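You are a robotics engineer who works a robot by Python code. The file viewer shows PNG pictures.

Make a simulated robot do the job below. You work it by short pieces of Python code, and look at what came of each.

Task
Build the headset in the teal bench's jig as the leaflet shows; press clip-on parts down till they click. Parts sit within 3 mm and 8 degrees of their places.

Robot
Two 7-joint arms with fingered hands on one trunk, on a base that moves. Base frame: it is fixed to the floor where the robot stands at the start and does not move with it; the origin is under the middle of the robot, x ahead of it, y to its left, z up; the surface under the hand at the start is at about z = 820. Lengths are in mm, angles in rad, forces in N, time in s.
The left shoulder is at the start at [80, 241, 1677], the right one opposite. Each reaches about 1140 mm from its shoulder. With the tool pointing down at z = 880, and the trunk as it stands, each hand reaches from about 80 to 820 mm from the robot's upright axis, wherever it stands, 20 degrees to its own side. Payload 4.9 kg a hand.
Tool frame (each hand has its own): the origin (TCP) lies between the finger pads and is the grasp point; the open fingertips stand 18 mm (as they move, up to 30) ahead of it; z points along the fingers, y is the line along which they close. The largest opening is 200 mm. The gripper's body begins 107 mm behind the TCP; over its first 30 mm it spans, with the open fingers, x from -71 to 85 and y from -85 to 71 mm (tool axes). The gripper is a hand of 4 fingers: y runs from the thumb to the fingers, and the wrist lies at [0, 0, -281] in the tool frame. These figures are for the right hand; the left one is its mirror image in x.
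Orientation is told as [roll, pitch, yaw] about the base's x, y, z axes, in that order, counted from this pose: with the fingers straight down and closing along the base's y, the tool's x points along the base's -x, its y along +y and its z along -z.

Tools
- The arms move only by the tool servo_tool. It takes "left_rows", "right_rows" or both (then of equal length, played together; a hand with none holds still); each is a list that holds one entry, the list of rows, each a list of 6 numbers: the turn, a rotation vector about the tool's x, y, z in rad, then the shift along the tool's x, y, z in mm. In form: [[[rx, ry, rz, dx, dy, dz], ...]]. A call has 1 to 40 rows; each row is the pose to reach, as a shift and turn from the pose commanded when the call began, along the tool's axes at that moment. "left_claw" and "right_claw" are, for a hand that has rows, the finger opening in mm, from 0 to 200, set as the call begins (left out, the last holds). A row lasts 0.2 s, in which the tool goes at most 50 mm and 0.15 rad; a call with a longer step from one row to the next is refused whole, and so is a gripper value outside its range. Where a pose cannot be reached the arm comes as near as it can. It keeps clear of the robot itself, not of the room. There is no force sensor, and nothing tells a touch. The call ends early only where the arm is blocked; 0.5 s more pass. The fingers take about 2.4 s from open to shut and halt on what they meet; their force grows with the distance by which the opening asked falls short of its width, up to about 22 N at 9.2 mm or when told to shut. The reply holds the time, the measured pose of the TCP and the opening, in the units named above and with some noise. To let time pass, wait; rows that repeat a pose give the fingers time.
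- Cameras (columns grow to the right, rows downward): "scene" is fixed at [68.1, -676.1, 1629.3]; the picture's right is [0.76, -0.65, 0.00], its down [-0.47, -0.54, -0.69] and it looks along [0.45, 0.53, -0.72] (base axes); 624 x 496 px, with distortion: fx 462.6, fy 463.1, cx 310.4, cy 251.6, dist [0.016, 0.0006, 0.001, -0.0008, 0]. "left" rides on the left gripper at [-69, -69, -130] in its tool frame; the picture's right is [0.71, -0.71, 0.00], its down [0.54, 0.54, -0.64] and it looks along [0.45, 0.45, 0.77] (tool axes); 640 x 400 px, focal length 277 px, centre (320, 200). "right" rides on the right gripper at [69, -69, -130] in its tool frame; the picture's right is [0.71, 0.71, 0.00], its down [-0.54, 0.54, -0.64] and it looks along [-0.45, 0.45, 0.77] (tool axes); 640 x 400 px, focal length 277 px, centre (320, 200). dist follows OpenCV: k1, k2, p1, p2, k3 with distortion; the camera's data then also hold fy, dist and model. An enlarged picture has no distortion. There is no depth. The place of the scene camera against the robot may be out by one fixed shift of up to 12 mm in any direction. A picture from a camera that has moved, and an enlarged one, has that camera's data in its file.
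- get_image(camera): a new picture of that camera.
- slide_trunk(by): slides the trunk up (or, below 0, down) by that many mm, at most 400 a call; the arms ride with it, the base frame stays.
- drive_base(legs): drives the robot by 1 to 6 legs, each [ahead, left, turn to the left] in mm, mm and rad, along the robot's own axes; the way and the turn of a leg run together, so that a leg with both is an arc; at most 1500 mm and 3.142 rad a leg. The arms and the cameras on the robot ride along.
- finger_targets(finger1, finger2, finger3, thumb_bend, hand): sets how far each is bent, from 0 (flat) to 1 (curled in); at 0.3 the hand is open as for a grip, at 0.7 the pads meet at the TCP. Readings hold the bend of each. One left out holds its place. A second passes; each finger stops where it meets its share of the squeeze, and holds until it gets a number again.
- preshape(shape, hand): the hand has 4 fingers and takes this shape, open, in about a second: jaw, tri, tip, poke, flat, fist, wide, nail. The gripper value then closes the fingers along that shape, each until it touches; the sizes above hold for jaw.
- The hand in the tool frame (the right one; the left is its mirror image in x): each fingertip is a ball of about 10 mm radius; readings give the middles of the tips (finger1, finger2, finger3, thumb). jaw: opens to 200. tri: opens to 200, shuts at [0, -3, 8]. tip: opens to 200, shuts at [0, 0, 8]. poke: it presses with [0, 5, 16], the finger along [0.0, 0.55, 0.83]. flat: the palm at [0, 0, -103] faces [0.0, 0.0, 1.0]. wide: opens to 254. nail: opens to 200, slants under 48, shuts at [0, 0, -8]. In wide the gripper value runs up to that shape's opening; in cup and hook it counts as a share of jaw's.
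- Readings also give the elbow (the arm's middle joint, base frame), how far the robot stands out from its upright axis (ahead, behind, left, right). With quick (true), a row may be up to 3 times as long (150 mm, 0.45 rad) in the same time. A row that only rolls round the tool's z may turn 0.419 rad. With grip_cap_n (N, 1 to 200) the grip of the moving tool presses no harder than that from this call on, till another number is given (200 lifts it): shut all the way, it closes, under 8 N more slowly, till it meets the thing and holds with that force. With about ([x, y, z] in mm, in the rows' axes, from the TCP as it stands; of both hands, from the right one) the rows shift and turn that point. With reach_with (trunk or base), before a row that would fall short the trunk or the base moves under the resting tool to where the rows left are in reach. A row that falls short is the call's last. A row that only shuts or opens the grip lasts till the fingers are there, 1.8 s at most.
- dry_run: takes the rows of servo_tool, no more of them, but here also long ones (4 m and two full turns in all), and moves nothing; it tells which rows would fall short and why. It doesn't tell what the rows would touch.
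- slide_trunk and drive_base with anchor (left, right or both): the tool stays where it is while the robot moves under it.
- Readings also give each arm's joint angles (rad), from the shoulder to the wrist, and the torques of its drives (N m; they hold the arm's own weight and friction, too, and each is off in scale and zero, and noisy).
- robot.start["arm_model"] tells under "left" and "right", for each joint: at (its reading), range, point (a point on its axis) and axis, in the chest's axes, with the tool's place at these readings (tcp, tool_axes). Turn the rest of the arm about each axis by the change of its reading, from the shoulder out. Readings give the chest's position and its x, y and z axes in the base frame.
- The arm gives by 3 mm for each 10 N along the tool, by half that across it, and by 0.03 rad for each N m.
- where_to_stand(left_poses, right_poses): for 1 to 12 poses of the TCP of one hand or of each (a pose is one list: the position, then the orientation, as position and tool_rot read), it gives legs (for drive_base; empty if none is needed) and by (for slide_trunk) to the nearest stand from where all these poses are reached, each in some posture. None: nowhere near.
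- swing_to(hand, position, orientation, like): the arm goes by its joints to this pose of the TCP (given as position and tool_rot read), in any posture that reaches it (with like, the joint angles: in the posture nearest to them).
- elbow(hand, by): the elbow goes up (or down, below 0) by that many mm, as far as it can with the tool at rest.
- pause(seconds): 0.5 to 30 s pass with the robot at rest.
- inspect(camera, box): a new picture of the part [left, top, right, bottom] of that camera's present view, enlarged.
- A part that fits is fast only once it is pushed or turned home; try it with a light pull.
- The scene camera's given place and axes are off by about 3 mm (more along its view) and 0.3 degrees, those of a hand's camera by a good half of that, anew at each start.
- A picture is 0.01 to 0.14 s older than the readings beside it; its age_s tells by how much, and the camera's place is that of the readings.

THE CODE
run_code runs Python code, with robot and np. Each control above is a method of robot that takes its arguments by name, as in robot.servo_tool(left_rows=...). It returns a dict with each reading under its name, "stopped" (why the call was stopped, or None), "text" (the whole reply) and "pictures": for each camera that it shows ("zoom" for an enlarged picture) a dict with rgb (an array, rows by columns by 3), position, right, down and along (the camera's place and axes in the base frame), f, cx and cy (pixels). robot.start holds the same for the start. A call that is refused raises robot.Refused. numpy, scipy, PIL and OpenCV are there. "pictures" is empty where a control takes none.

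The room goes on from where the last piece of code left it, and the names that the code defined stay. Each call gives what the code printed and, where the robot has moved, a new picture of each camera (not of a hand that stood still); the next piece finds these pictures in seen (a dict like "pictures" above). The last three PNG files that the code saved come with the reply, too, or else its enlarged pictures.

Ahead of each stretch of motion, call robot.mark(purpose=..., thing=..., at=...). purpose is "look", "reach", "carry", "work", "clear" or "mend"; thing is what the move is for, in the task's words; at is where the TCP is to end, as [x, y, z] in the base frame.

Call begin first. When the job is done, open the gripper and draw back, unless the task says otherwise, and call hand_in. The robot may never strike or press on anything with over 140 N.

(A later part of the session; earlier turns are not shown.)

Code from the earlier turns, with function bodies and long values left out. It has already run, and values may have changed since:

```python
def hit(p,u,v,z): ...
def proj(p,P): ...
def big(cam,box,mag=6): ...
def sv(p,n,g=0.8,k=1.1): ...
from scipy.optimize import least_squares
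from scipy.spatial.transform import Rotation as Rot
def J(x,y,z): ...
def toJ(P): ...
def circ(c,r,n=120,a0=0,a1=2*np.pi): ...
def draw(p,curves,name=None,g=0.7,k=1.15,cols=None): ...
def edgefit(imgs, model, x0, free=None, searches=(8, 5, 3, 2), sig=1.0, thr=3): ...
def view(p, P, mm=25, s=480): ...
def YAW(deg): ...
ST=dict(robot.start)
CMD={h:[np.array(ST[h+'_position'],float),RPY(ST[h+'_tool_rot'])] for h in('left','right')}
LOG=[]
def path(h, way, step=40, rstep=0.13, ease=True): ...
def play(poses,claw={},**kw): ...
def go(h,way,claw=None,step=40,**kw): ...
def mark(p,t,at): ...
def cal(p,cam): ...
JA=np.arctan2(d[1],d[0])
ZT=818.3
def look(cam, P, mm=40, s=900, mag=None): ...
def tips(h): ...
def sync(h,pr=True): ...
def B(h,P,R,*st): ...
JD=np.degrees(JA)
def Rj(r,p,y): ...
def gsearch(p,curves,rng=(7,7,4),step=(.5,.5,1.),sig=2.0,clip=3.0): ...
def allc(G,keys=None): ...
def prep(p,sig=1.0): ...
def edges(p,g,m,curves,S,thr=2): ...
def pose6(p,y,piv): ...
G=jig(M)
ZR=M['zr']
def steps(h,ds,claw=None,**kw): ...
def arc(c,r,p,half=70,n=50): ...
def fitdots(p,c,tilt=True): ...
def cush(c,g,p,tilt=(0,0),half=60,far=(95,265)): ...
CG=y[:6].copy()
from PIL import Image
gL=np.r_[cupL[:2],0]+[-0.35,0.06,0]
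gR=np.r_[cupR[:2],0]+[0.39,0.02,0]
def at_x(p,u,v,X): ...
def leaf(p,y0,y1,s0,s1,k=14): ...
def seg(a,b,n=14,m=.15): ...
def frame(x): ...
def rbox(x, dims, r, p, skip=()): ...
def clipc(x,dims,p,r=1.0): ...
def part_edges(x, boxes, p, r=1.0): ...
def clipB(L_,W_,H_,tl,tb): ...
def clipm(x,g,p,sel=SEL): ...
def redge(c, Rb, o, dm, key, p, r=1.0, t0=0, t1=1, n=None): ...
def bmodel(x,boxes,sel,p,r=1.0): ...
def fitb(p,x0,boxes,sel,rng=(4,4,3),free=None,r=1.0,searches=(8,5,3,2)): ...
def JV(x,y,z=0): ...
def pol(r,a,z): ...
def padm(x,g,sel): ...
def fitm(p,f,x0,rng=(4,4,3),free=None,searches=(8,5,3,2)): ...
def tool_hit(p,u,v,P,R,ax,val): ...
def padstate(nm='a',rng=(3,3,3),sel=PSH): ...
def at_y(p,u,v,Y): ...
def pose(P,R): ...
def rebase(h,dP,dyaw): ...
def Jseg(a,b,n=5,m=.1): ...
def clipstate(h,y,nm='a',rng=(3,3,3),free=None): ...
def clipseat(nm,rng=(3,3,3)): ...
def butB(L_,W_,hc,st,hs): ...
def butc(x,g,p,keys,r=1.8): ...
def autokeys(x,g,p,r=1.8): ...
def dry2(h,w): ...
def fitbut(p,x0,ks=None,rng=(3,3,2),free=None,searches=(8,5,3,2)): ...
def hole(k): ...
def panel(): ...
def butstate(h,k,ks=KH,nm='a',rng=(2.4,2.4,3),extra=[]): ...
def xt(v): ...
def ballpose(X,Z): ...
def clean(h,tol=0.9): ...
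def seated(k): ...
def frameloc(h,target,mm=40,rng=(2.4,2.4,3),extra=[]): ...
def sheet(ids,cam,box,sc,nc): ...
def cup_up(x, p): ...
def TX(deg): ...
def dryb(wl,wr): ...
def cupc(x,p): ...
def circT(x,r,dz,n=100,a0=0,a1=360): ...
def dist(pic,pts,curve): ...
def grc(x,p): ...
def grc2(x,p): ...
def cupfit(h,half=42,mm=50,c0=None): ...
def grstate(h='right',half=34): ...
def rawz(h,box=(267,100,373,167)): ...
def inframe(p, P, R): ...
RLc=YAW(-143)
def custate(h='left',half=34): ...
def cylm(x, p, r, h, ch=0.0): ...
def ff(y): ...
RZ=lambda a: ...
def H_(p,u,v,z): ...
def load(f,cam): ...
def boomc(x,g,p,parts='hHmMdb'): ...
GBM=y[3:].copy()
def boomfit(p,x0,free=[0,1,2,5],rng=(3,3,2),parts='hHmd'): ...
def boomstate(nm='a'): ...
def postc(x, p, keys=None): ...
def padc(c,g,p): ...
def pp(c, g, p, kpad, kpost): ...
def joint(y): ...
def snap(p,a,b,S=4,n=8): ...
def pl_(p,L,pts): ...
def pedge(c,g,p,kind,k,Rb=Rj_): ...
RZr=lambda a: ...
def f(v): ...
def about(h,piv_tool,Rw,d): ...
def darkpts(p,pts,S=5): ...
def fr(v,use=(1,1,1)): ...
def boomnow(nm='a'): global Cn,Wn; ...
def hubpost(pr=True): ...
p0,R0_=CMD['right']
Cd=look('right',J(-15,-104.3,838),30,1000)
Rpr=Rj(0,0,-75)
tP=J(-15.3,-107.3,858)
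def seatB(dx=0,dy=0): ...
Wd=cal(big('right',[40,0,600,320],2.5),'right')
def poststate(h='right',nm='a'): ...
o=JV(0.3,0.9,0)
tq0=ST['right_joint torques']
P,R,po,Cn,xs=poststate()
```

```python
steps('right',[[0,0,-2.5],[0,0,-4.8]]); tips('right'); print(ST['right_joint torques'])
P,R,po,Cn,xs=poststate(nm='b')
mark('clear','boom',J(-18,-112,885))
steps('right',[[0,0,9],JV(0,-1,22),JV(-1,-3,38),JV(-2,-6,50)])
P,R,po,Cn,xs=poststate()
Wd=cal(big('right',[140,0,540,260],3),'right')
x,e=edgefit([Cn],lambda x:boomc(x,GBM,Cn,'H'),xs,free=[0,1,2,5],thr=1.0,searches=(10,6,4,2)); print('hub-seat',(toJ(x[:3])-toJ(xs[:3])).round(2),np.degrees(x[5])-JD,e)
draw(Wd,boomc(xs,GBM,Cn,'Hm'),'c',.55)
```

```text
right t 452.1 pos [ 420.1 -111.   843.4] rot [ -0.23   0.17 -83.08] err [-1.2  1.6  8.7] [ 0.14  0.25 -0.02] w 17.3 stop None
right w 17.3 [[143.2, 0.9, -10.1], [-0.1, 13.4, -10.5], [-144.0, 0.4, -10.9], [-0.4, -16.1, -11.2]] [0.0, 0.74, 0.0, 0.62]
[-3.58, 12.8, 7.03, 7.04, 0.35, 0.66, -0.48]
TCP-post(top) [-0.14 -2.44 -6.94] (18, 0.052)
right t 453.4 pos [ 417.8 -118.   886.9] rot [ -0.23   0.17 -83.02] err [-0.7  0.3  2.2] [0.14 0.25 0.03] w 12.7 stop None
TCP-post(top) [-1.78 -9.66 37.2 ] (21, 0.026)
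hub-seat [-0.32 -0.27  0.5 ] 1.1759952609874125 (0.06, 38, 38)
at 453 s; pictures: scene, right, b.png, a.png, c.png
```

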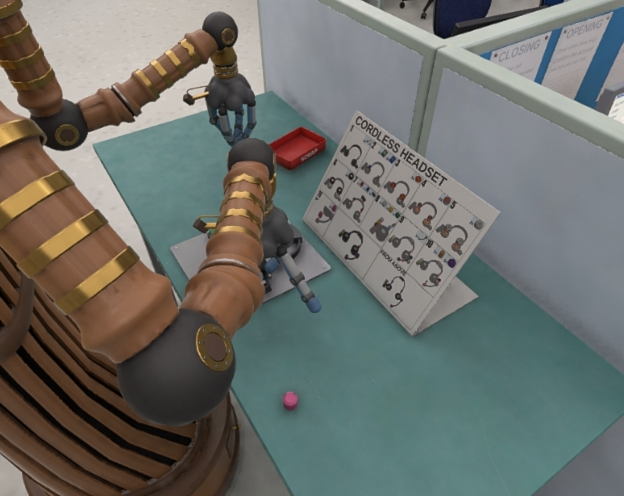

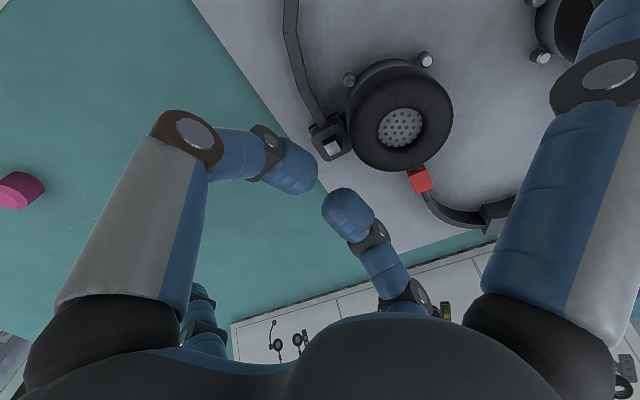

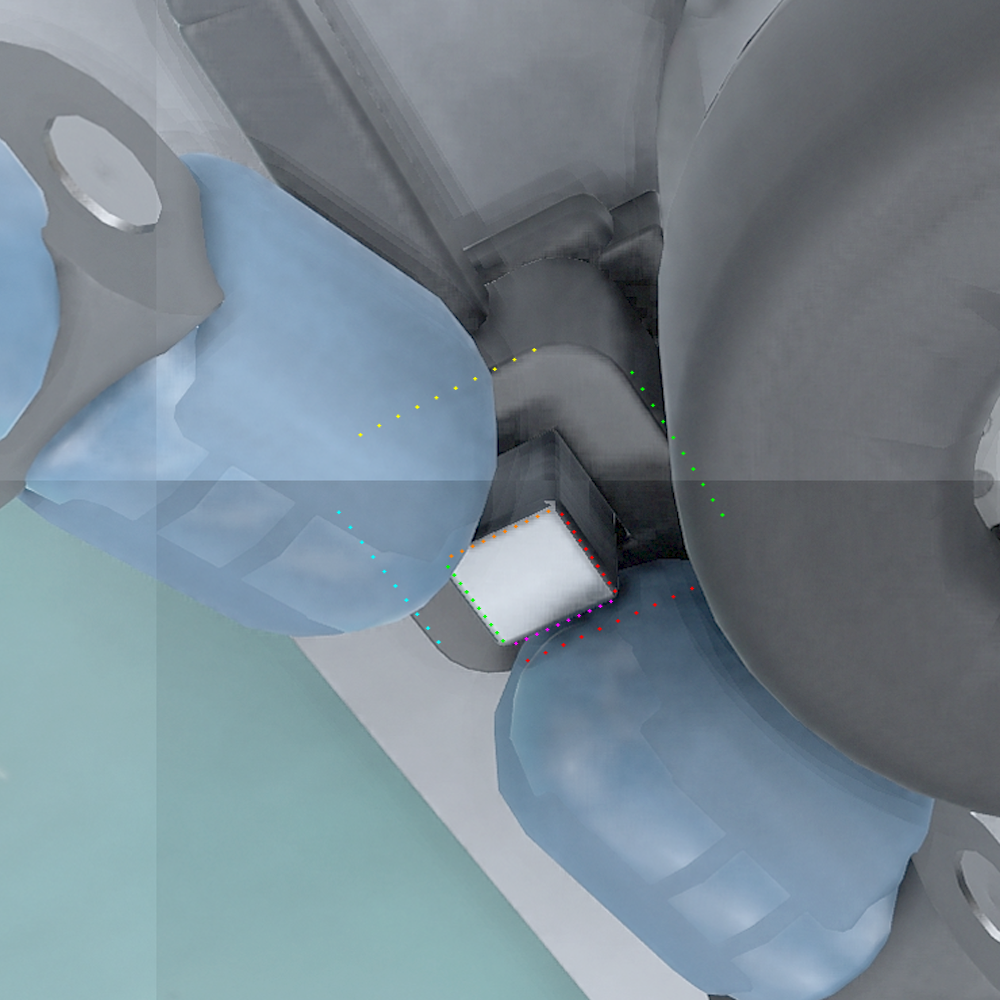

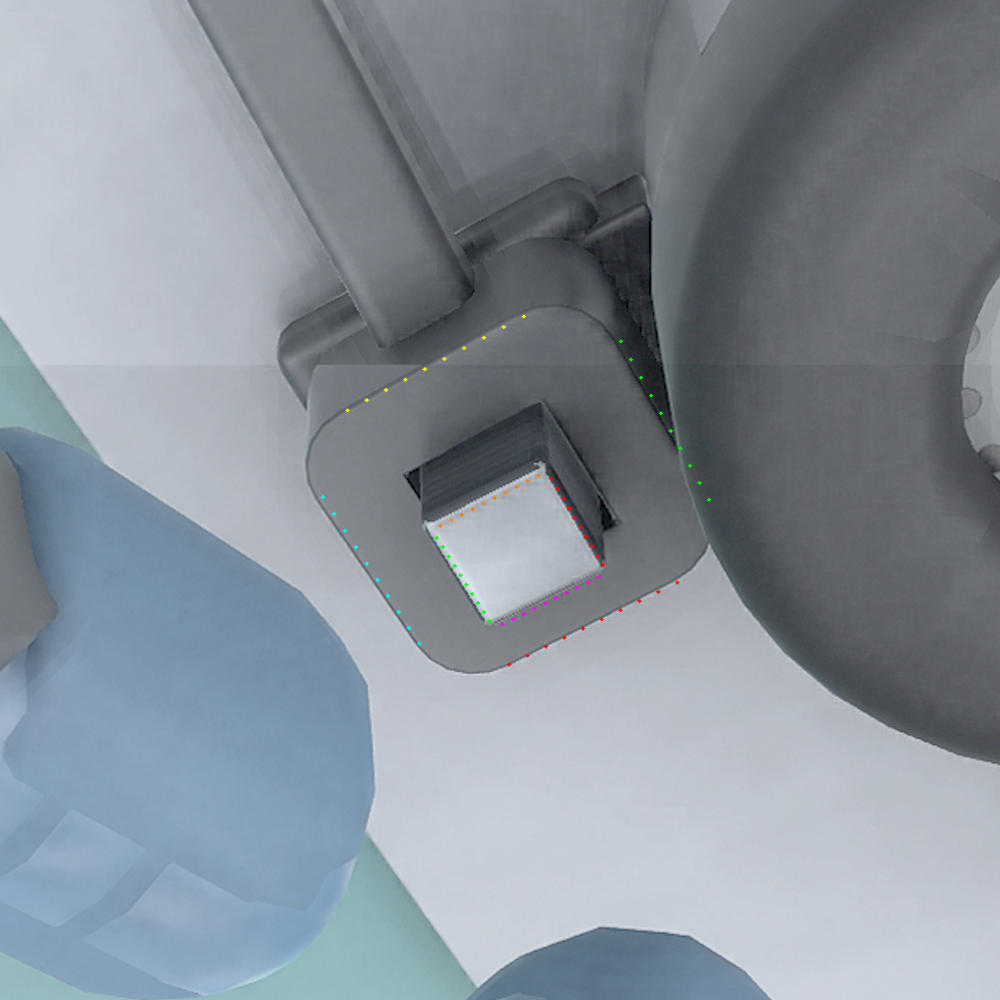

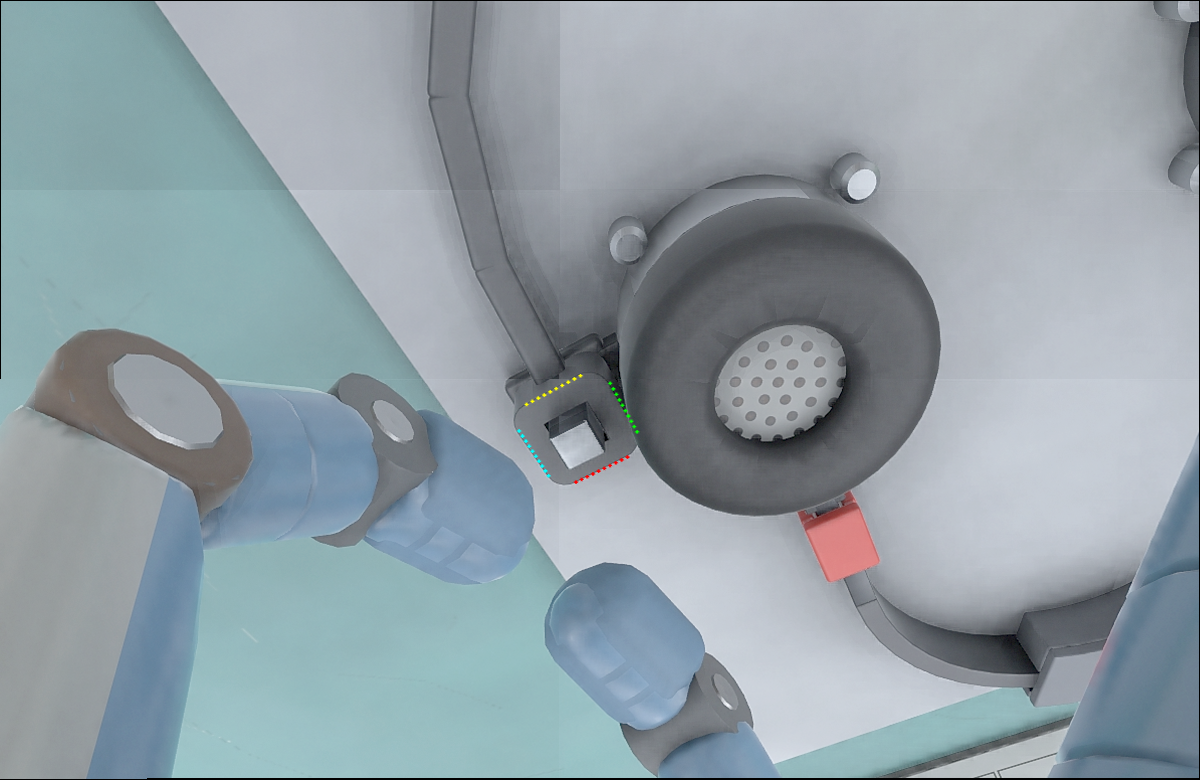

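```python
sock=J(-124.6,-59.5,842.4); FO=np.array([297,-353,ZT+22])
wl=[B('left',J(-40,70,905),RLc),B('left',sock+JV(34,26,44),RLc,30)]
wr=[B('right',[372,-215,905],YAW(-70)),B('right',FO+[6,10,62],YAW(-53),30)]
pl=path('left',wl); pr=path('right',wr); print(len(pl),len(pr))
ex=[B('left',sock+[0,0,30],RLc),B('left',sock+[0,0,8],RLc)]
dryb(wl+ex,wr)
mark('carry','gold capsule',sock+JV(34,26,44))
play({'left':pl,'right':pr}); tips('left')
def micfit(h='left',nm='a'):
    P,R=sync(h,False); Cm=look(h,sock,24,900)
    f=lambda x:[circ(x,6,40),circ(x,9,50),arc(x+[0,0,-7],13,Cm,80,40)]
    d,s=gsearch(Cm,f(sock),(5,5,3)); x,e=edgefit([Cm],f,sock+d,thr=1); print('socket',toJ(x).round(2),e,'sock-tcp',(toJ(x)-toJ(P)).round(2)); draw(Cm,f(x),nm,.6); return x,P
sk,PL_=micfit()
WL1=cal(big('left',[100,0,540,260],4),'left'); draw(WL1,allc(G,['plate','screw','pegR']),'b',.6)
```

```text
13 8
every row is in reach
left fingertips at the last pose, as now bent (base frame): [[309.0, -57.0, 844.0], [326.0, -59.0, 844.0], [328.0, -41.0, 844.0], [311.0, -38.0, 844.0]]
right fingertips at the last pose, as now bent (base frame): [[216.0, -226.0, 918.0], [316.0, -333.0, 912.0], [390.0, -457.0, 914.0], [291.0, -352.0, 913.0]]
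left t 457.2 pos [357.3 -27.7 890. ] rot [   0.17    0.   -143.12] err [-1.5  2.8  2.2] [-0.14 -0.1  -0.12] w 6.6 stop None
right t 457.2 pos [ 302.7 -343.4  904.7] rot [  0.06   0.23 -53.23] err [-0.8 -0.1  1.9] [ 0.22  0.09 -0.23] w 12.7 stop None
left w 6.6 [[-13.3, -1.3, 8.0], [-1.8, 13.0, 8.0], [11.5, 0.2, 7.7], [0.5, -12.7, 8.2]] [0.69, 0.69, 0.69, 0.69]
socket [-124.27  -59.65  843.22] (0.25, 123, 130) sock-tcp [-33.61 -26.8  -45.37]
at 457 s; pictures: scene, right, left, a.png, b.png
```

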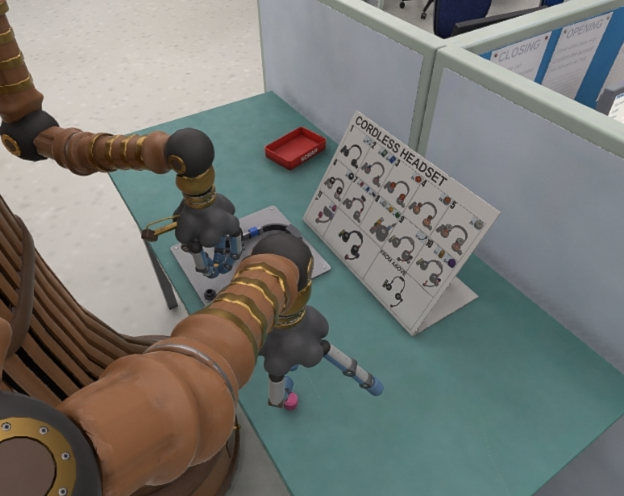

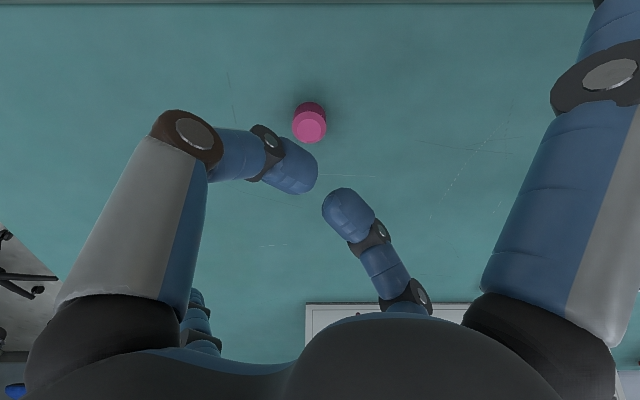

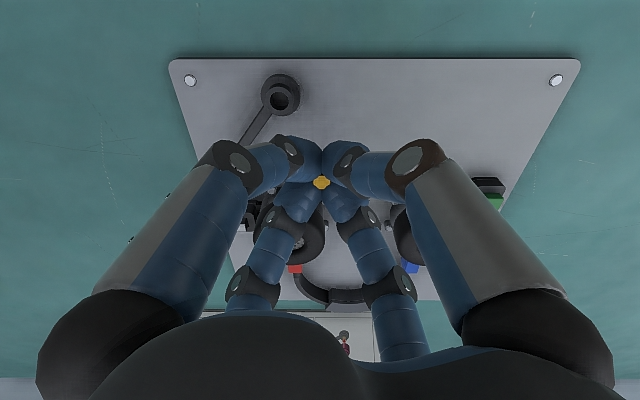

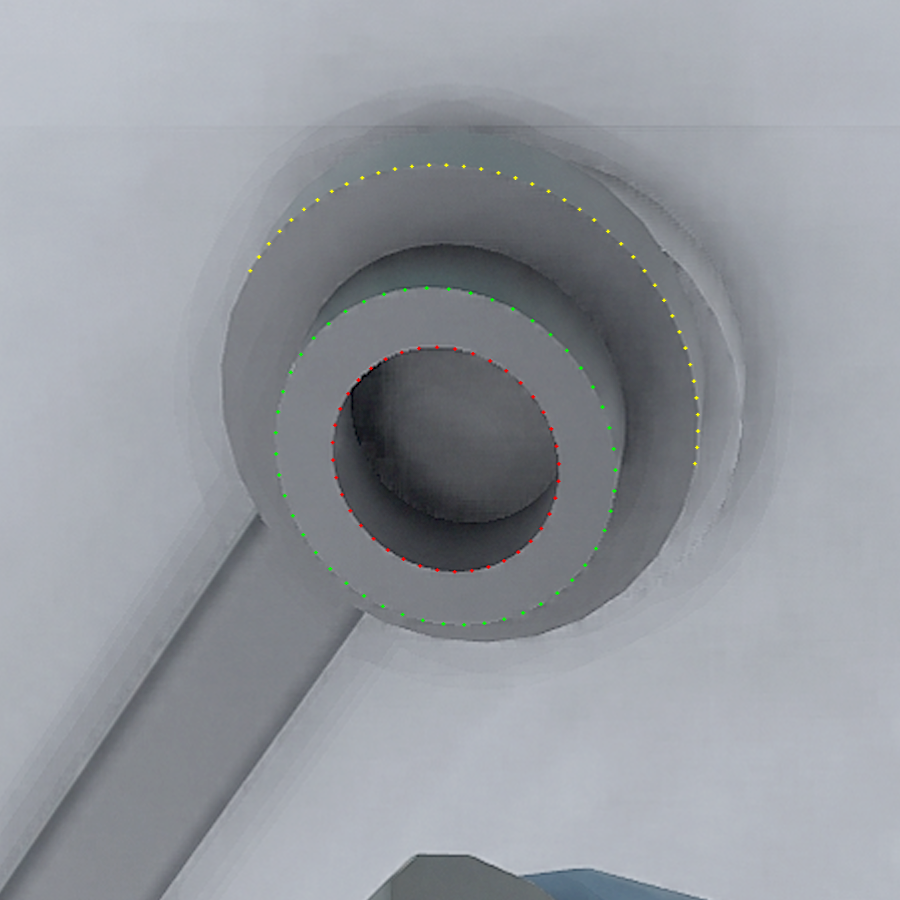

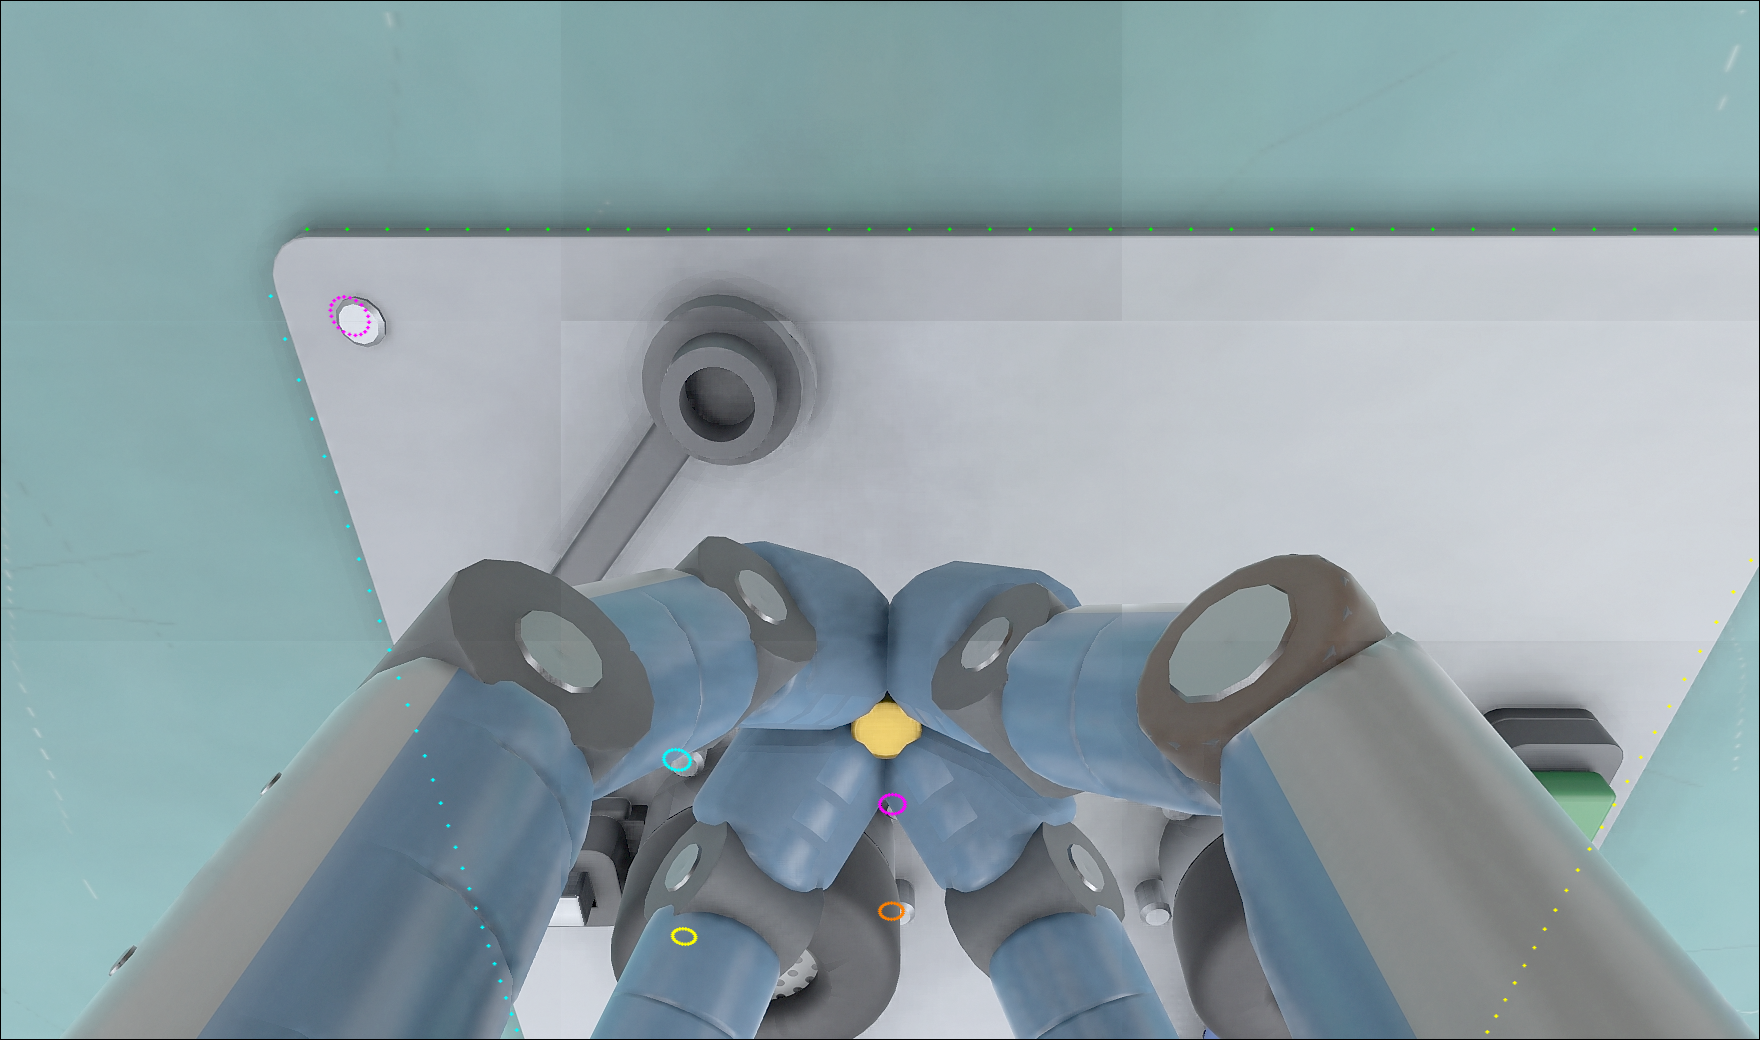

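```python
print([toJ(c.mean(0)).round(1) for c in G['screw']],[(toJ(c[0]).round(1),toJ(c[-1]).round(1)) for c in G['plate']])
SCR=[c for c in G['screw'] if toJ(c.mean(0))[0]<0]
PLC=[Jseg((-145,-120,824.3),(-145,120,824.3),60,0),Jseg((-133,-135,824.3),(-100,-135,824.3),14,0),Jseg((-133,135,824.3),(-85,135,824.3),14,0)]+SCR
def plateloc(h,piv,W=None,curves=None):
    P,R=sync(h,False); W=W or cal(big(h,[60,0,640,200],4),h); cs=curves or PLC; pts=np.concatenate(cs); pre=prep(W,1.0)
    d,s=gsearch(W,cs,(4,4,3),sig=1.5); y=np.r_[-d,0,0,0]
    for S in(5,3,2):
        ok,e,n=edges(pose6(W,y,piv),*pre,cs,S)
        r=least_squares(lambda y:np.r_[((proj(pose6(W,y,piv),pts[ok])-e[ok])*n[ok]).sum(1),y[3:]/np.array([.003,.003,.01])*.5],y,loss='cauchy',f_scale=S/3,x_scale=[1,1,1,.005,.005,.005]); y=r.x
    Rr_=Rot.from_rotvec(y[3:]).as_matrix(); Pn=piv+Rr_@(P-piv)+y[:3]
    print('plateloc',y[:3].round(2),np.degrees(y[3:]).round(2),ok.sum(),len(ok),np.median(abs(r.fun)).round(2),'true-cmd',(Pn-CMD[h][0]).round(2))
    return pose6(W,y,piv),Pn,Rr_@R,y
W,Pn,Rn,y=plateloc('left',sock)
Cm=pose6(look('left',sock,24,900),y,sock)
f=lambda x:[circ(x,6,40),circ(x,9,50),arc(x+[0,0,-7],13,Cm,80,40)]
d,s=gsearch(Cm,f(sock),(3,3,2)); xk,e=edgefit([Cm],f,sock+d,thr=1); print(toJ(xk),e)
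xk0,e=edgefit([Cm],f,np.r_[xk[:2],842.4],free=[0,1],thr=1); print(toJ(xk0),e)
draw(W,PLC,'a',.6)
Lc3=look('left',PL_+[0,0,-4],12,800); P,R=sync('left',False); q,T=inframe(Lc3,P,R); sv(q,'b',.7); qK=q
```

```text
[array([-132.3, -122.4,  824.8]), array([-132.3,  122.4,  824.8]), array([ 132.3, -122.4,  824.8]), array([132.3, 122.4, 824.8])] [(array([ 145.2, -125.9,  823.2]), array([145.2, 125.9, 823.2])), (array([-145.2, -125.9,  823.2]), array([-145.2,  125.9,  823.2])), (array([-135. ,  135.4,  823.2]), array([135. , 135.4, 823.2])), (array([-135. , -135.4,  823.2]), array([ 135. , -135.4,  823.2]))]
plateloc [-0.8  -2.15 -0.88] [ 0.41 -0.15  0.04] 104 128 0.15 true-cmd [-3.5  -0.8   0.17]
[-124.747  -61.891  842.314] (0.24, 123, 129)
[-124.776  -61.88   842.4  ] (0.25, 124, 129)
at 457 s; pictures: b.png
```

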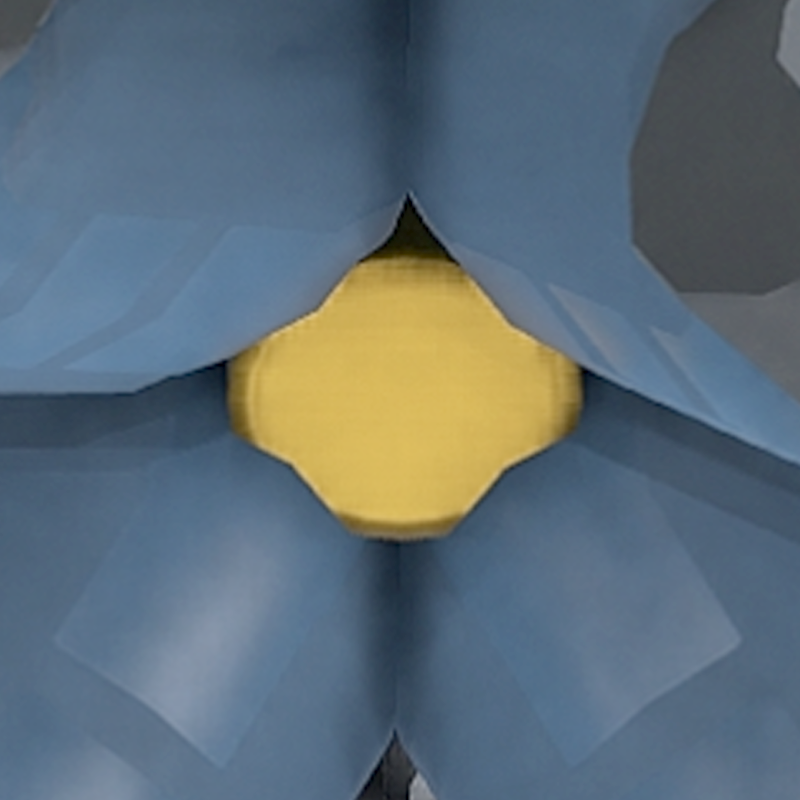

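```python
def ang(pts,z): 
    X=np.array([toJ(hit(Cn,u,w,z)) for u,w in pts]); c=X.mean(0); d=np.linalg.svd(X[:,:2]-c[:2])[2][0]; a=np.degrees(np.arctan2(d[1],d[0])); return round((a+45)%90-45,2),c.round(2)
zp_=po[2]-23.76
print('pad -x edge',ang(np.r_[snap(Cn,(295,322),(335,299),n=6),snap(Cn,(470,226),(555,182),n=8)],zp_+.4))
print('hub -x top',ang(snap(Cn,(348,408),(520,316),n=14),zp_+16.1),'hub +x',ang(snap(Cn,(512,662),(675,581),n=14),zp_+16.1),'hub -y',ang(snap(Cn,(323,501),(417,644),n=14),zp_+16.1))
print('post -x',ang(snap(Cn,(438,518),(532,469),n=10),po[2]),'post +x',ang(snap(Cn,(500,617),(592,571),n=10),po[2]),'post -y',ang(snap(Cn,(435,537),(483,612),n=10),po[2]),'post +y',ang(snap(Cn,(549,477),(598,556),n=10),po[2]))
WL2=pose6(cal(big('left',[200,160,540,310],6),'left'),y,sock)
draw(WL2,allc(G,['post','arc','panel','strR','strL'])+cush(gR+[0,0,ZR+1.5],CG,WL2)[1:2]+cush(gL+[0,0,ZR+1.5],CG,WL2)[1:2],'a',.6)
```

```text
pad -x edge (np.float64(-0.3), array([ -28.35, -102.69,  824.97]))
hub -x top (np.float64(1.23), array([ -26.92, -103.08,  840.67])) hub +x (np.float64(1.08), array([  -2.98, -102.95,  840.67])) hub -y (np.float64(0.86), array([ -14.81, -115.43,  840.67]))
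post -x (np.float64(-0.08), array([ -19.86, -103.08,  848.33])) post +x (np.float64(-0.59), array([ -10.88, -103.12,  848.33])) post -y (np.float64(-0.17), array([ -15.36, -107.81,  848.33])) post +y (np.float64(-0.14), array([-15.39, -98.73, 848.33]))
at 457 s; pictures: none, as the robot has not moved
```

```python
for z_ in(-2,-3,-4):
    X=np.array([hit(qK,u,v_,z_-.3) for u,v_ in[(230,395),(582,397),(400,540),(409,255)]]); print(z_,((X[0]+X[1])/2).round(2),((X[2]+X[3])/2).round(2),np.linalg.norm(X[0]-X[1]).round(2),np.linalg.norm(X[2]-X[3]).round(2))
T_=np.array([l['left_fingertips'] for l in LOG if l['t']>=419.8]); print(T_[0],T_[-1],np.unique(T_.mean(1).round(2),axis=0))
SK=np.r_[xk0[:2],842.35]
offK=np.array([0,0,19.0])
d=SK+[0,0,3.5]-(Pn+Rn@offK)
mark('carry','gold capsule',SK+[0,0,22.5])
p0=CMD['left'][0]
go('left',[(p0+d*[.85,.85,.5],RLc,22),(p0+d+[0,0,4],RLc,8),(p0+d,RLc,5)])
W,Pn,Rn,y=plateloc('left',sock); print('tip-socket',(toJ(Pn+Rn@offK)-toJ(SK)).round(2)); draw(W,PLC+[circ(SK+[0,0,-7],13),circ(SK+[0,0,-13],13)],'a',.6)
```

```text
-2 [ 0.88 -1.12 -2.3 ] [ 0.79 -0.98 -2.3 ] 10.42 10.45
-3 [ 0.35 -0.61 -3.3 ] [ 0.27 -0.46 -3.3 ] 10.5 10.52
-4 [-0.17 -0.1  -4.3 ] [-0.25  0.05 -4.3 ] 10.58 10.6
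[[-12.1   0.5   8.1]
 [ -0.7  13.6   7.7]
 [ 12.2  -0.1   7.6]
 [  0.5 -12.7   8.2]] [[-13.3  -1.3   8. ]
 [ -1.8  13.    8. ]
 [ 11.5   0.2   7.7]
 [  0.5 -12.7   8.2]] [[-0.78 -0.2   7.98]
 [-0.35 -0.4   8.22]
 [-0.23 -0.18  7.82]
 [-0.23  0.    7.68]
 [-0.15  0.1   7.75]
 [-0.1   0.18  7.92]
 [-0.02  0.33  7.9 ]
 [ 0.23 -0.15  8.3 ]]
left t 458.8 pos [319.2 -49.1 865.5] rot [   0.17    0.11 -143.12] err [-2.5  3.   0.8] [-0.07 -0.19 -0.13] w 5.6 stop None
plateloc [ 0.65 -1.06  0.09] [-0.12 -0.06  0.09] 100 128 0.14 true-cmd [-3.2   1.15  0.81]
tip-socket [-0.02  1.78  4.14]
at 459 s; pictures: scene, left
```

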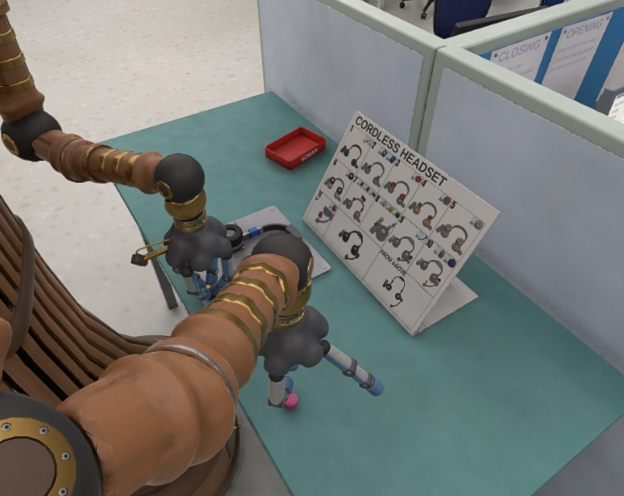

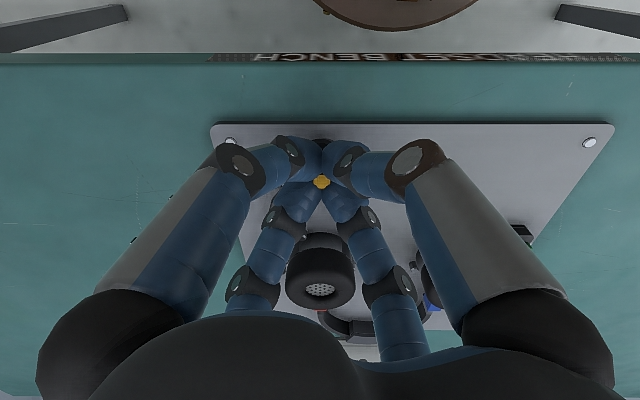

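```python
offK=np.array([0,-0.2,19.4])
def peep(y,nm='a'):
    Cm=pose6(look('left',SK+[0,0,-12],22,900),y,sock)
    draw(Cm,[circ(SK+[0,0,-7],13),circ(SK+[0,0,-13],13),circ(J(-123.3,-58.3,824.3),12)],nm,.6); return Cm
Cm=peep(y)
Image.fromarray(draw(W,PLC,None,.6)[300:800,400:2300]).save('b.png')
```

```text
at 459 s; pictures: a.png, b.png
```

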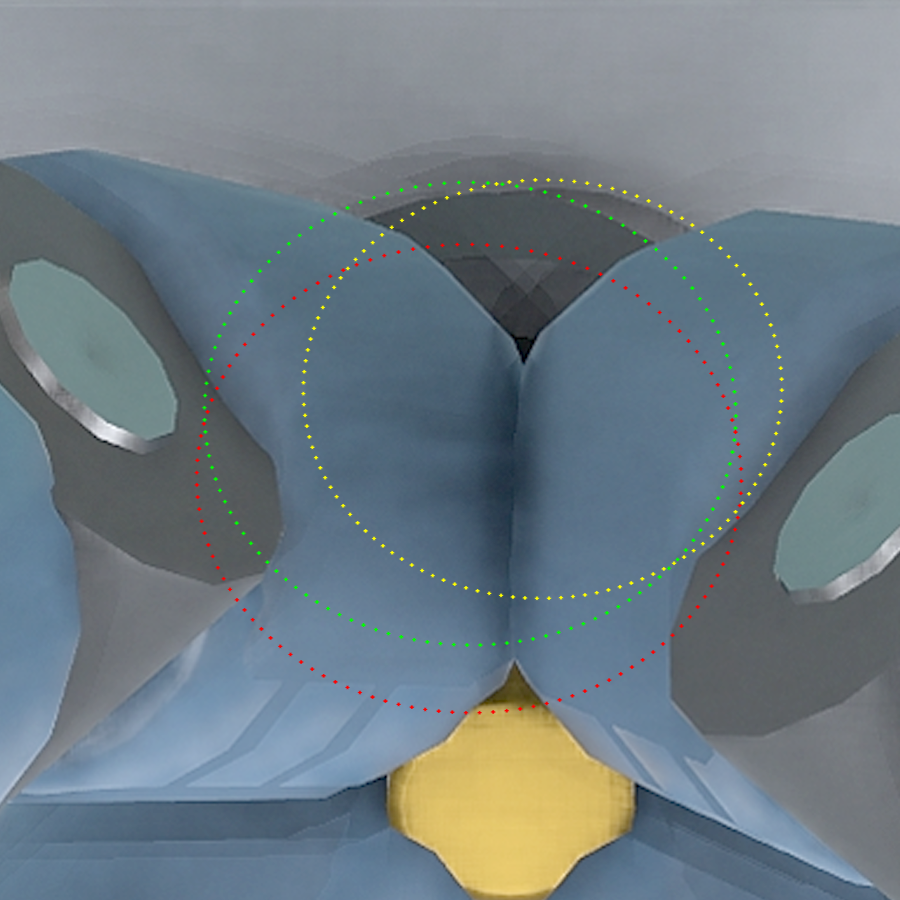

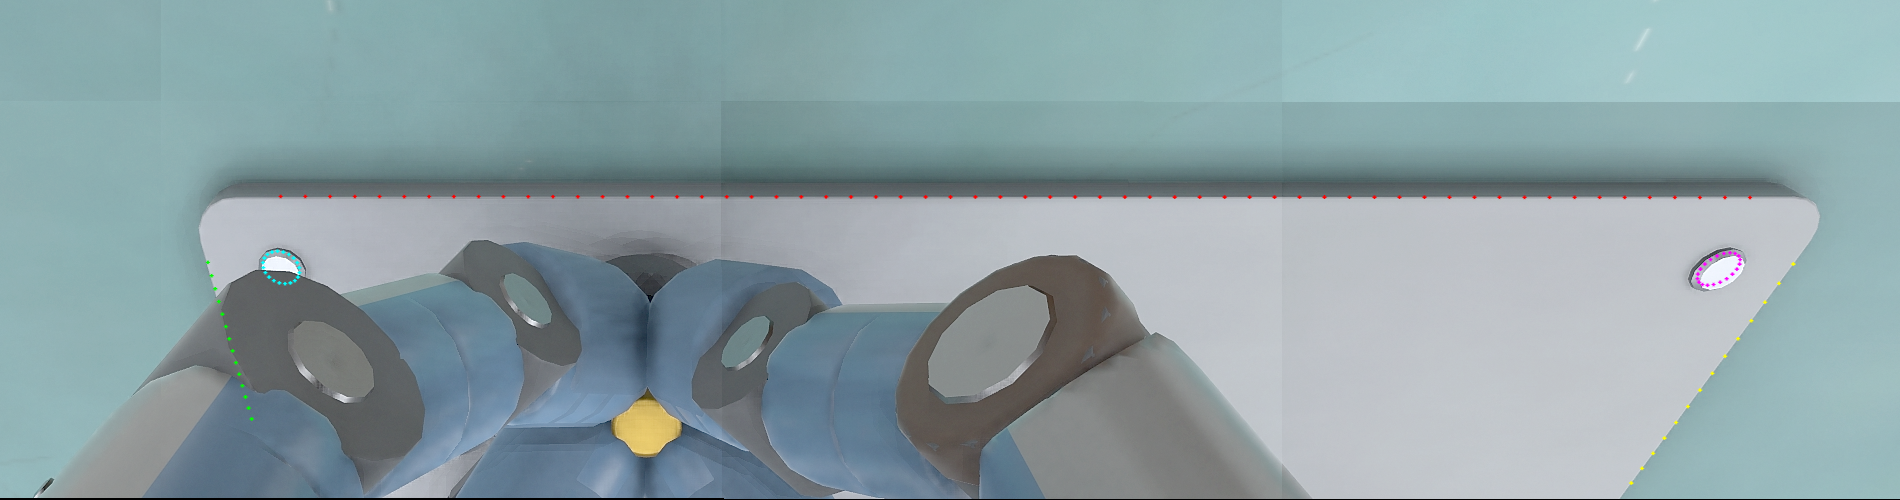

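```python
near=[Jseg((-145,-120,824.3),(-145,0,824.3),40,0),Jseg((-133,-135,824.3),(-95,-135,824.3),20,0),SCR[0]]
x,e=edgefit([WL1],lambda x:[c+x for c in near],[0,0,1.0],free=[0,1],thr=2,searches=(14,8,5,3)); print('shift',x,e)
sh=x.copy(); f=lambda x:[circ(x,6,40),circ(x,9,50),arc(x+[0,0,-7],13,WL1,80,40)]
xk,e=edgefit([WL1],f,np.r_[sk[:2],843.4],free=[0,1],thr=1); print('socket',toJ(xk-sh),e)
xd,e=edgefit([WL1],lambda x:[circ(x,12,20,np.radians(60),np.radians(150))],J(-123.3,-58.3,824.3)+sh,free=[1],thr=1); print('disc',toJ(xd-sh),e)
V=view(WL1,J(-128,-90,830),52,1000); draw(V,[c+sh for c in near]+f(xk)+[circ(xd,12)],'a',.6)
Cm=pose6(look('left',SK+[0,0,-12],14,900),y,sock); sv(Cm,'b',.45,1.2)
```

```text
shift [0.655 1.856 1.   ] (0.14, 63, 72)
socket [-124.717  -61.546  842.4  ] (0.23, 125, 129)
disc [-123.228  -58.811  824.3  ] (0.69, 15, 20)
at 459 s; pictures: a.png, b.png
```

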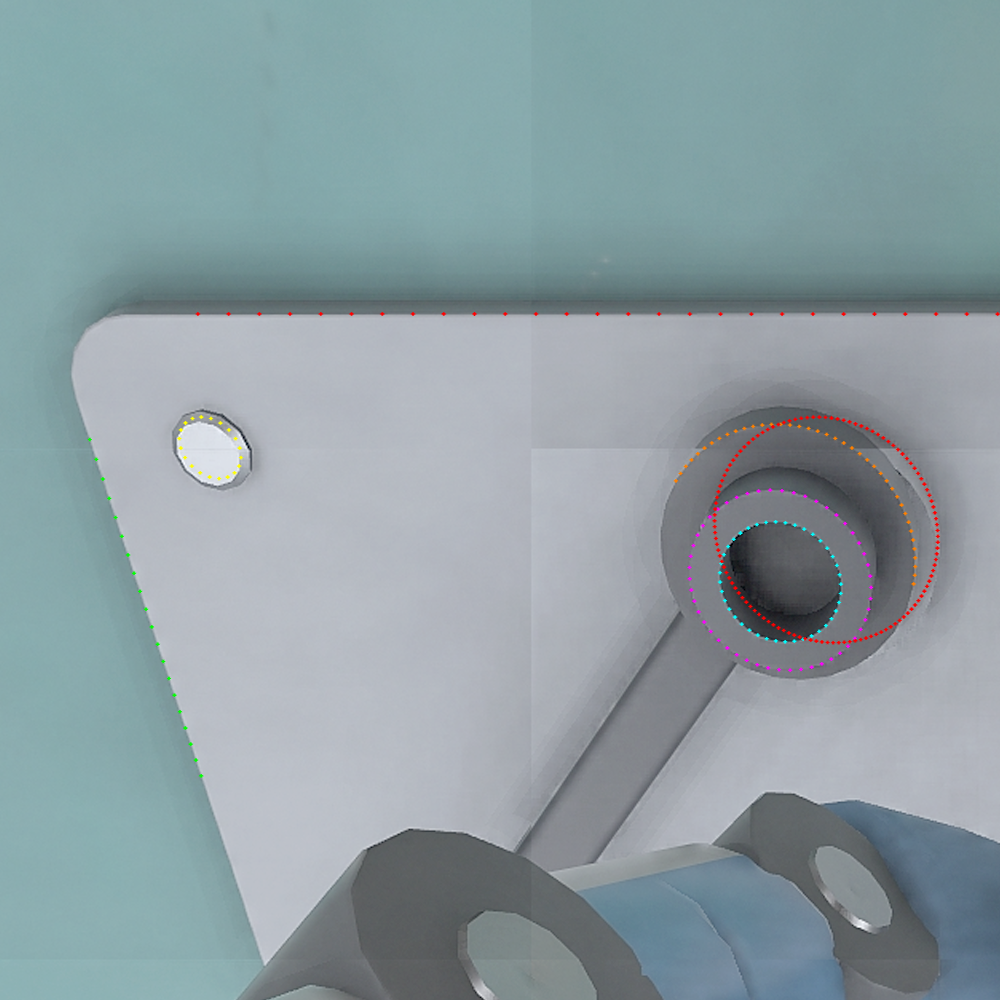

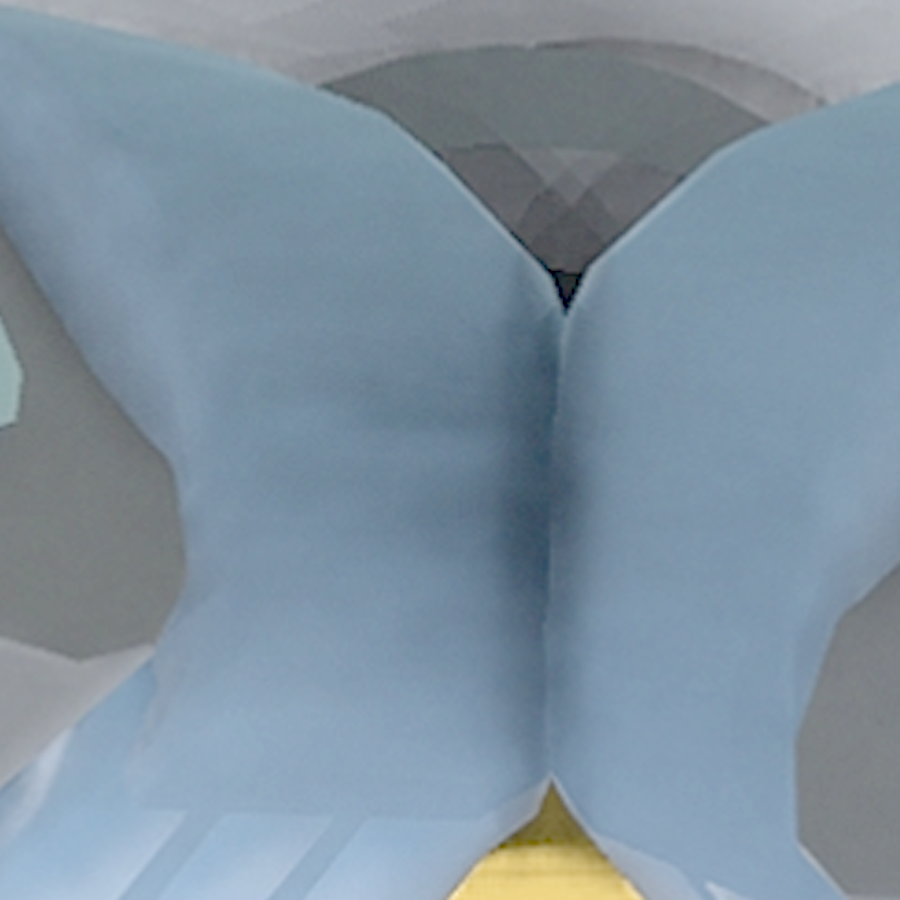

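```python
import inspect as _i
W,Pn,Rn,y=plateloc('left',sock)
tip=Pn+Rn@offK
print('tip-SK',(toJ(tip)-toJ(SK)).round(2), toJ(SK), toJ(sock))
Cm=pose6(look('left',SK+[0,0,-4],30,900),y,sock)
draw(Cm,[circ(SK+[0,0,-7],13),circ(SK,9),circ(SK,6),circ(tip,5.28),circ(J(-123.3,-58.3,824.3),12)],'a',.6)
S=look('scene',SK,45,900); draw(S,[circ(SK+[0,0,-7],13),circ(SK,9),circ(SK,6),circ(tip,5.28)],'b',.7)
sv(S,'c',.7)
```

```text
plateloc [ 0.74 -1.09 -0.11] [-0.05 -0.01  0.11] 102 128 0.16 true-cmd [-3.09  1.09  0.61]
tip-SK [-0.06  1.9   3.54] [-124.776  -61.88   842.35 ] [-124.6  -59.5  842.4]
at 459 s; pictures: a.png, b.png, c.png
```

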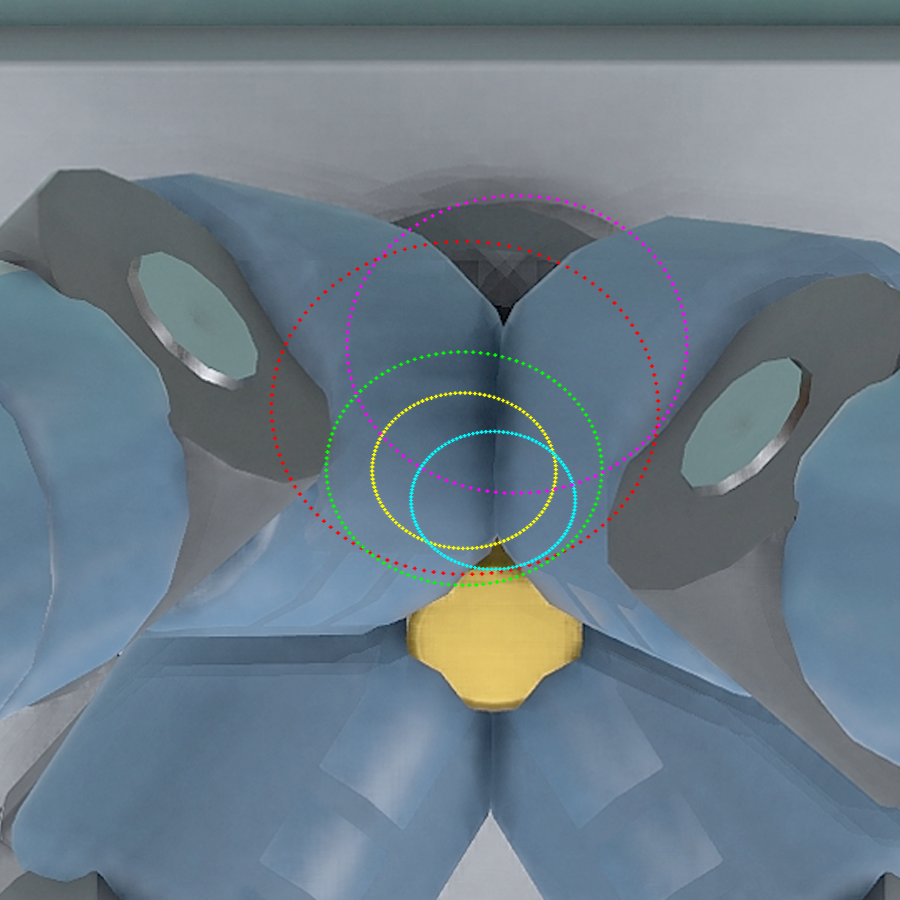

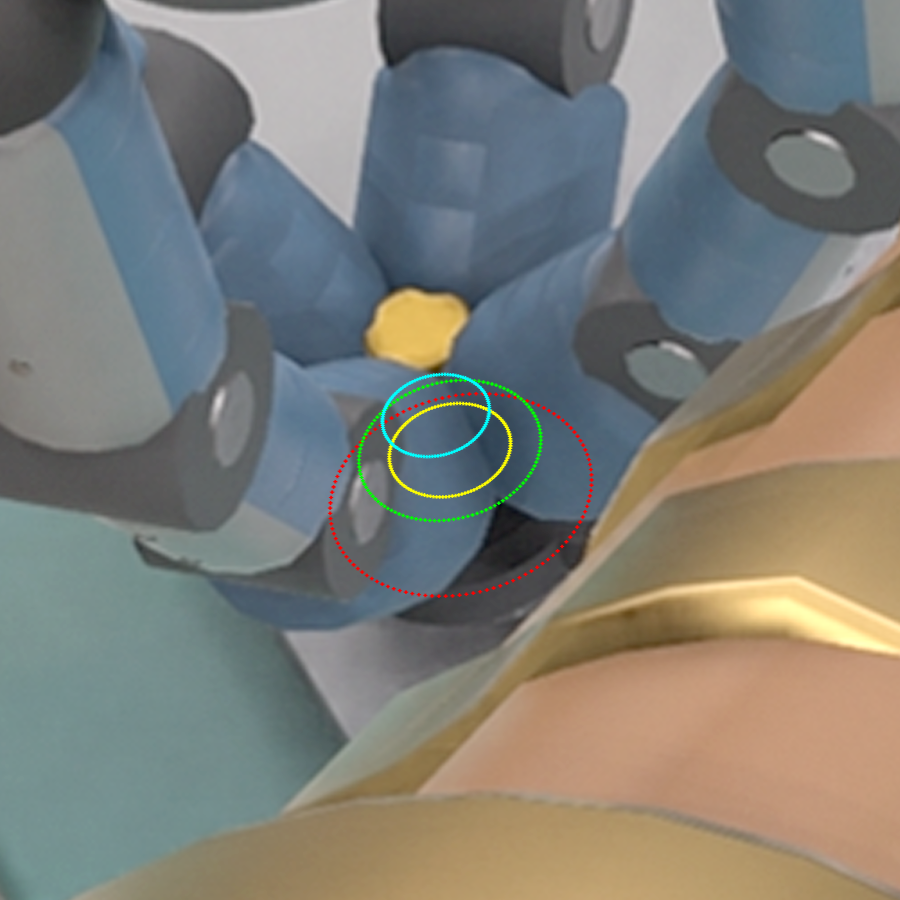

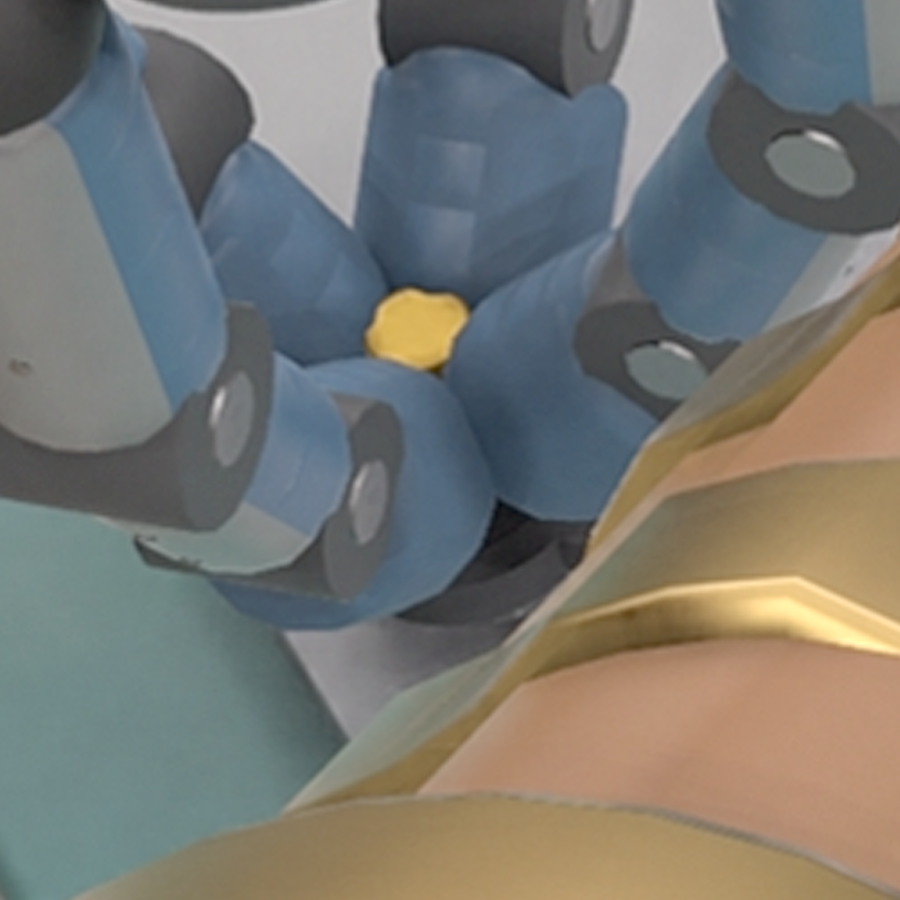

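```python
mark('carry','gold capsule',SK+[0,0,17])
d=JV(0.2,-0.8,0)
steps('left',[d+[0,0,-1],d+[0,0,-3],d+[0,0,-5],d+[0,0,-6]])
W,Pn,Rn,y=plateloc('left',sock)
tip=Pn+Rn@offK
print('tip-SK',(toJ(tip)-toJ(SK)).round(2)); tips('left')
Cm=pose6(look('left',SK+[0,0,-4],30,900),y,sock)
draw(Cm,[circ(SK+[0,0,-7],13),circ(SK+[0,0,-13],13),circ(tip+[0,0,16],5.28),circ(J(-123.3,-58.3,824.3),12)],'a',.6)
S=look('scene',SK,45,900); sv(S,'c',.7)
```

```text
left t 459.8 pos [318.7 -51.4 861. ] rot [   0.29    0.   -143.12] err [-3.1  1.5  2.3] [-0.23 -0.17 -0.12] w 6.3 stop None
plateloc [ 0.52  3.59 -1.44] [-0.94 -0.15 -0.47] 92 128 0.24 true-cmd [-2.34  5.82  1.13]
tip-SK [ 0.33  5.58 -1.94]
left w 6.3 [[-12.3, 0.3, 7.7], [-1.8, 13.0, 8.0], [12.0, -0.6, 8.6], [0.5, -12.7, 8.2]] [0.69, 0.69, 0.69, 0.69]
at 460 s; pictures: scene, left, a.png, c.png
```

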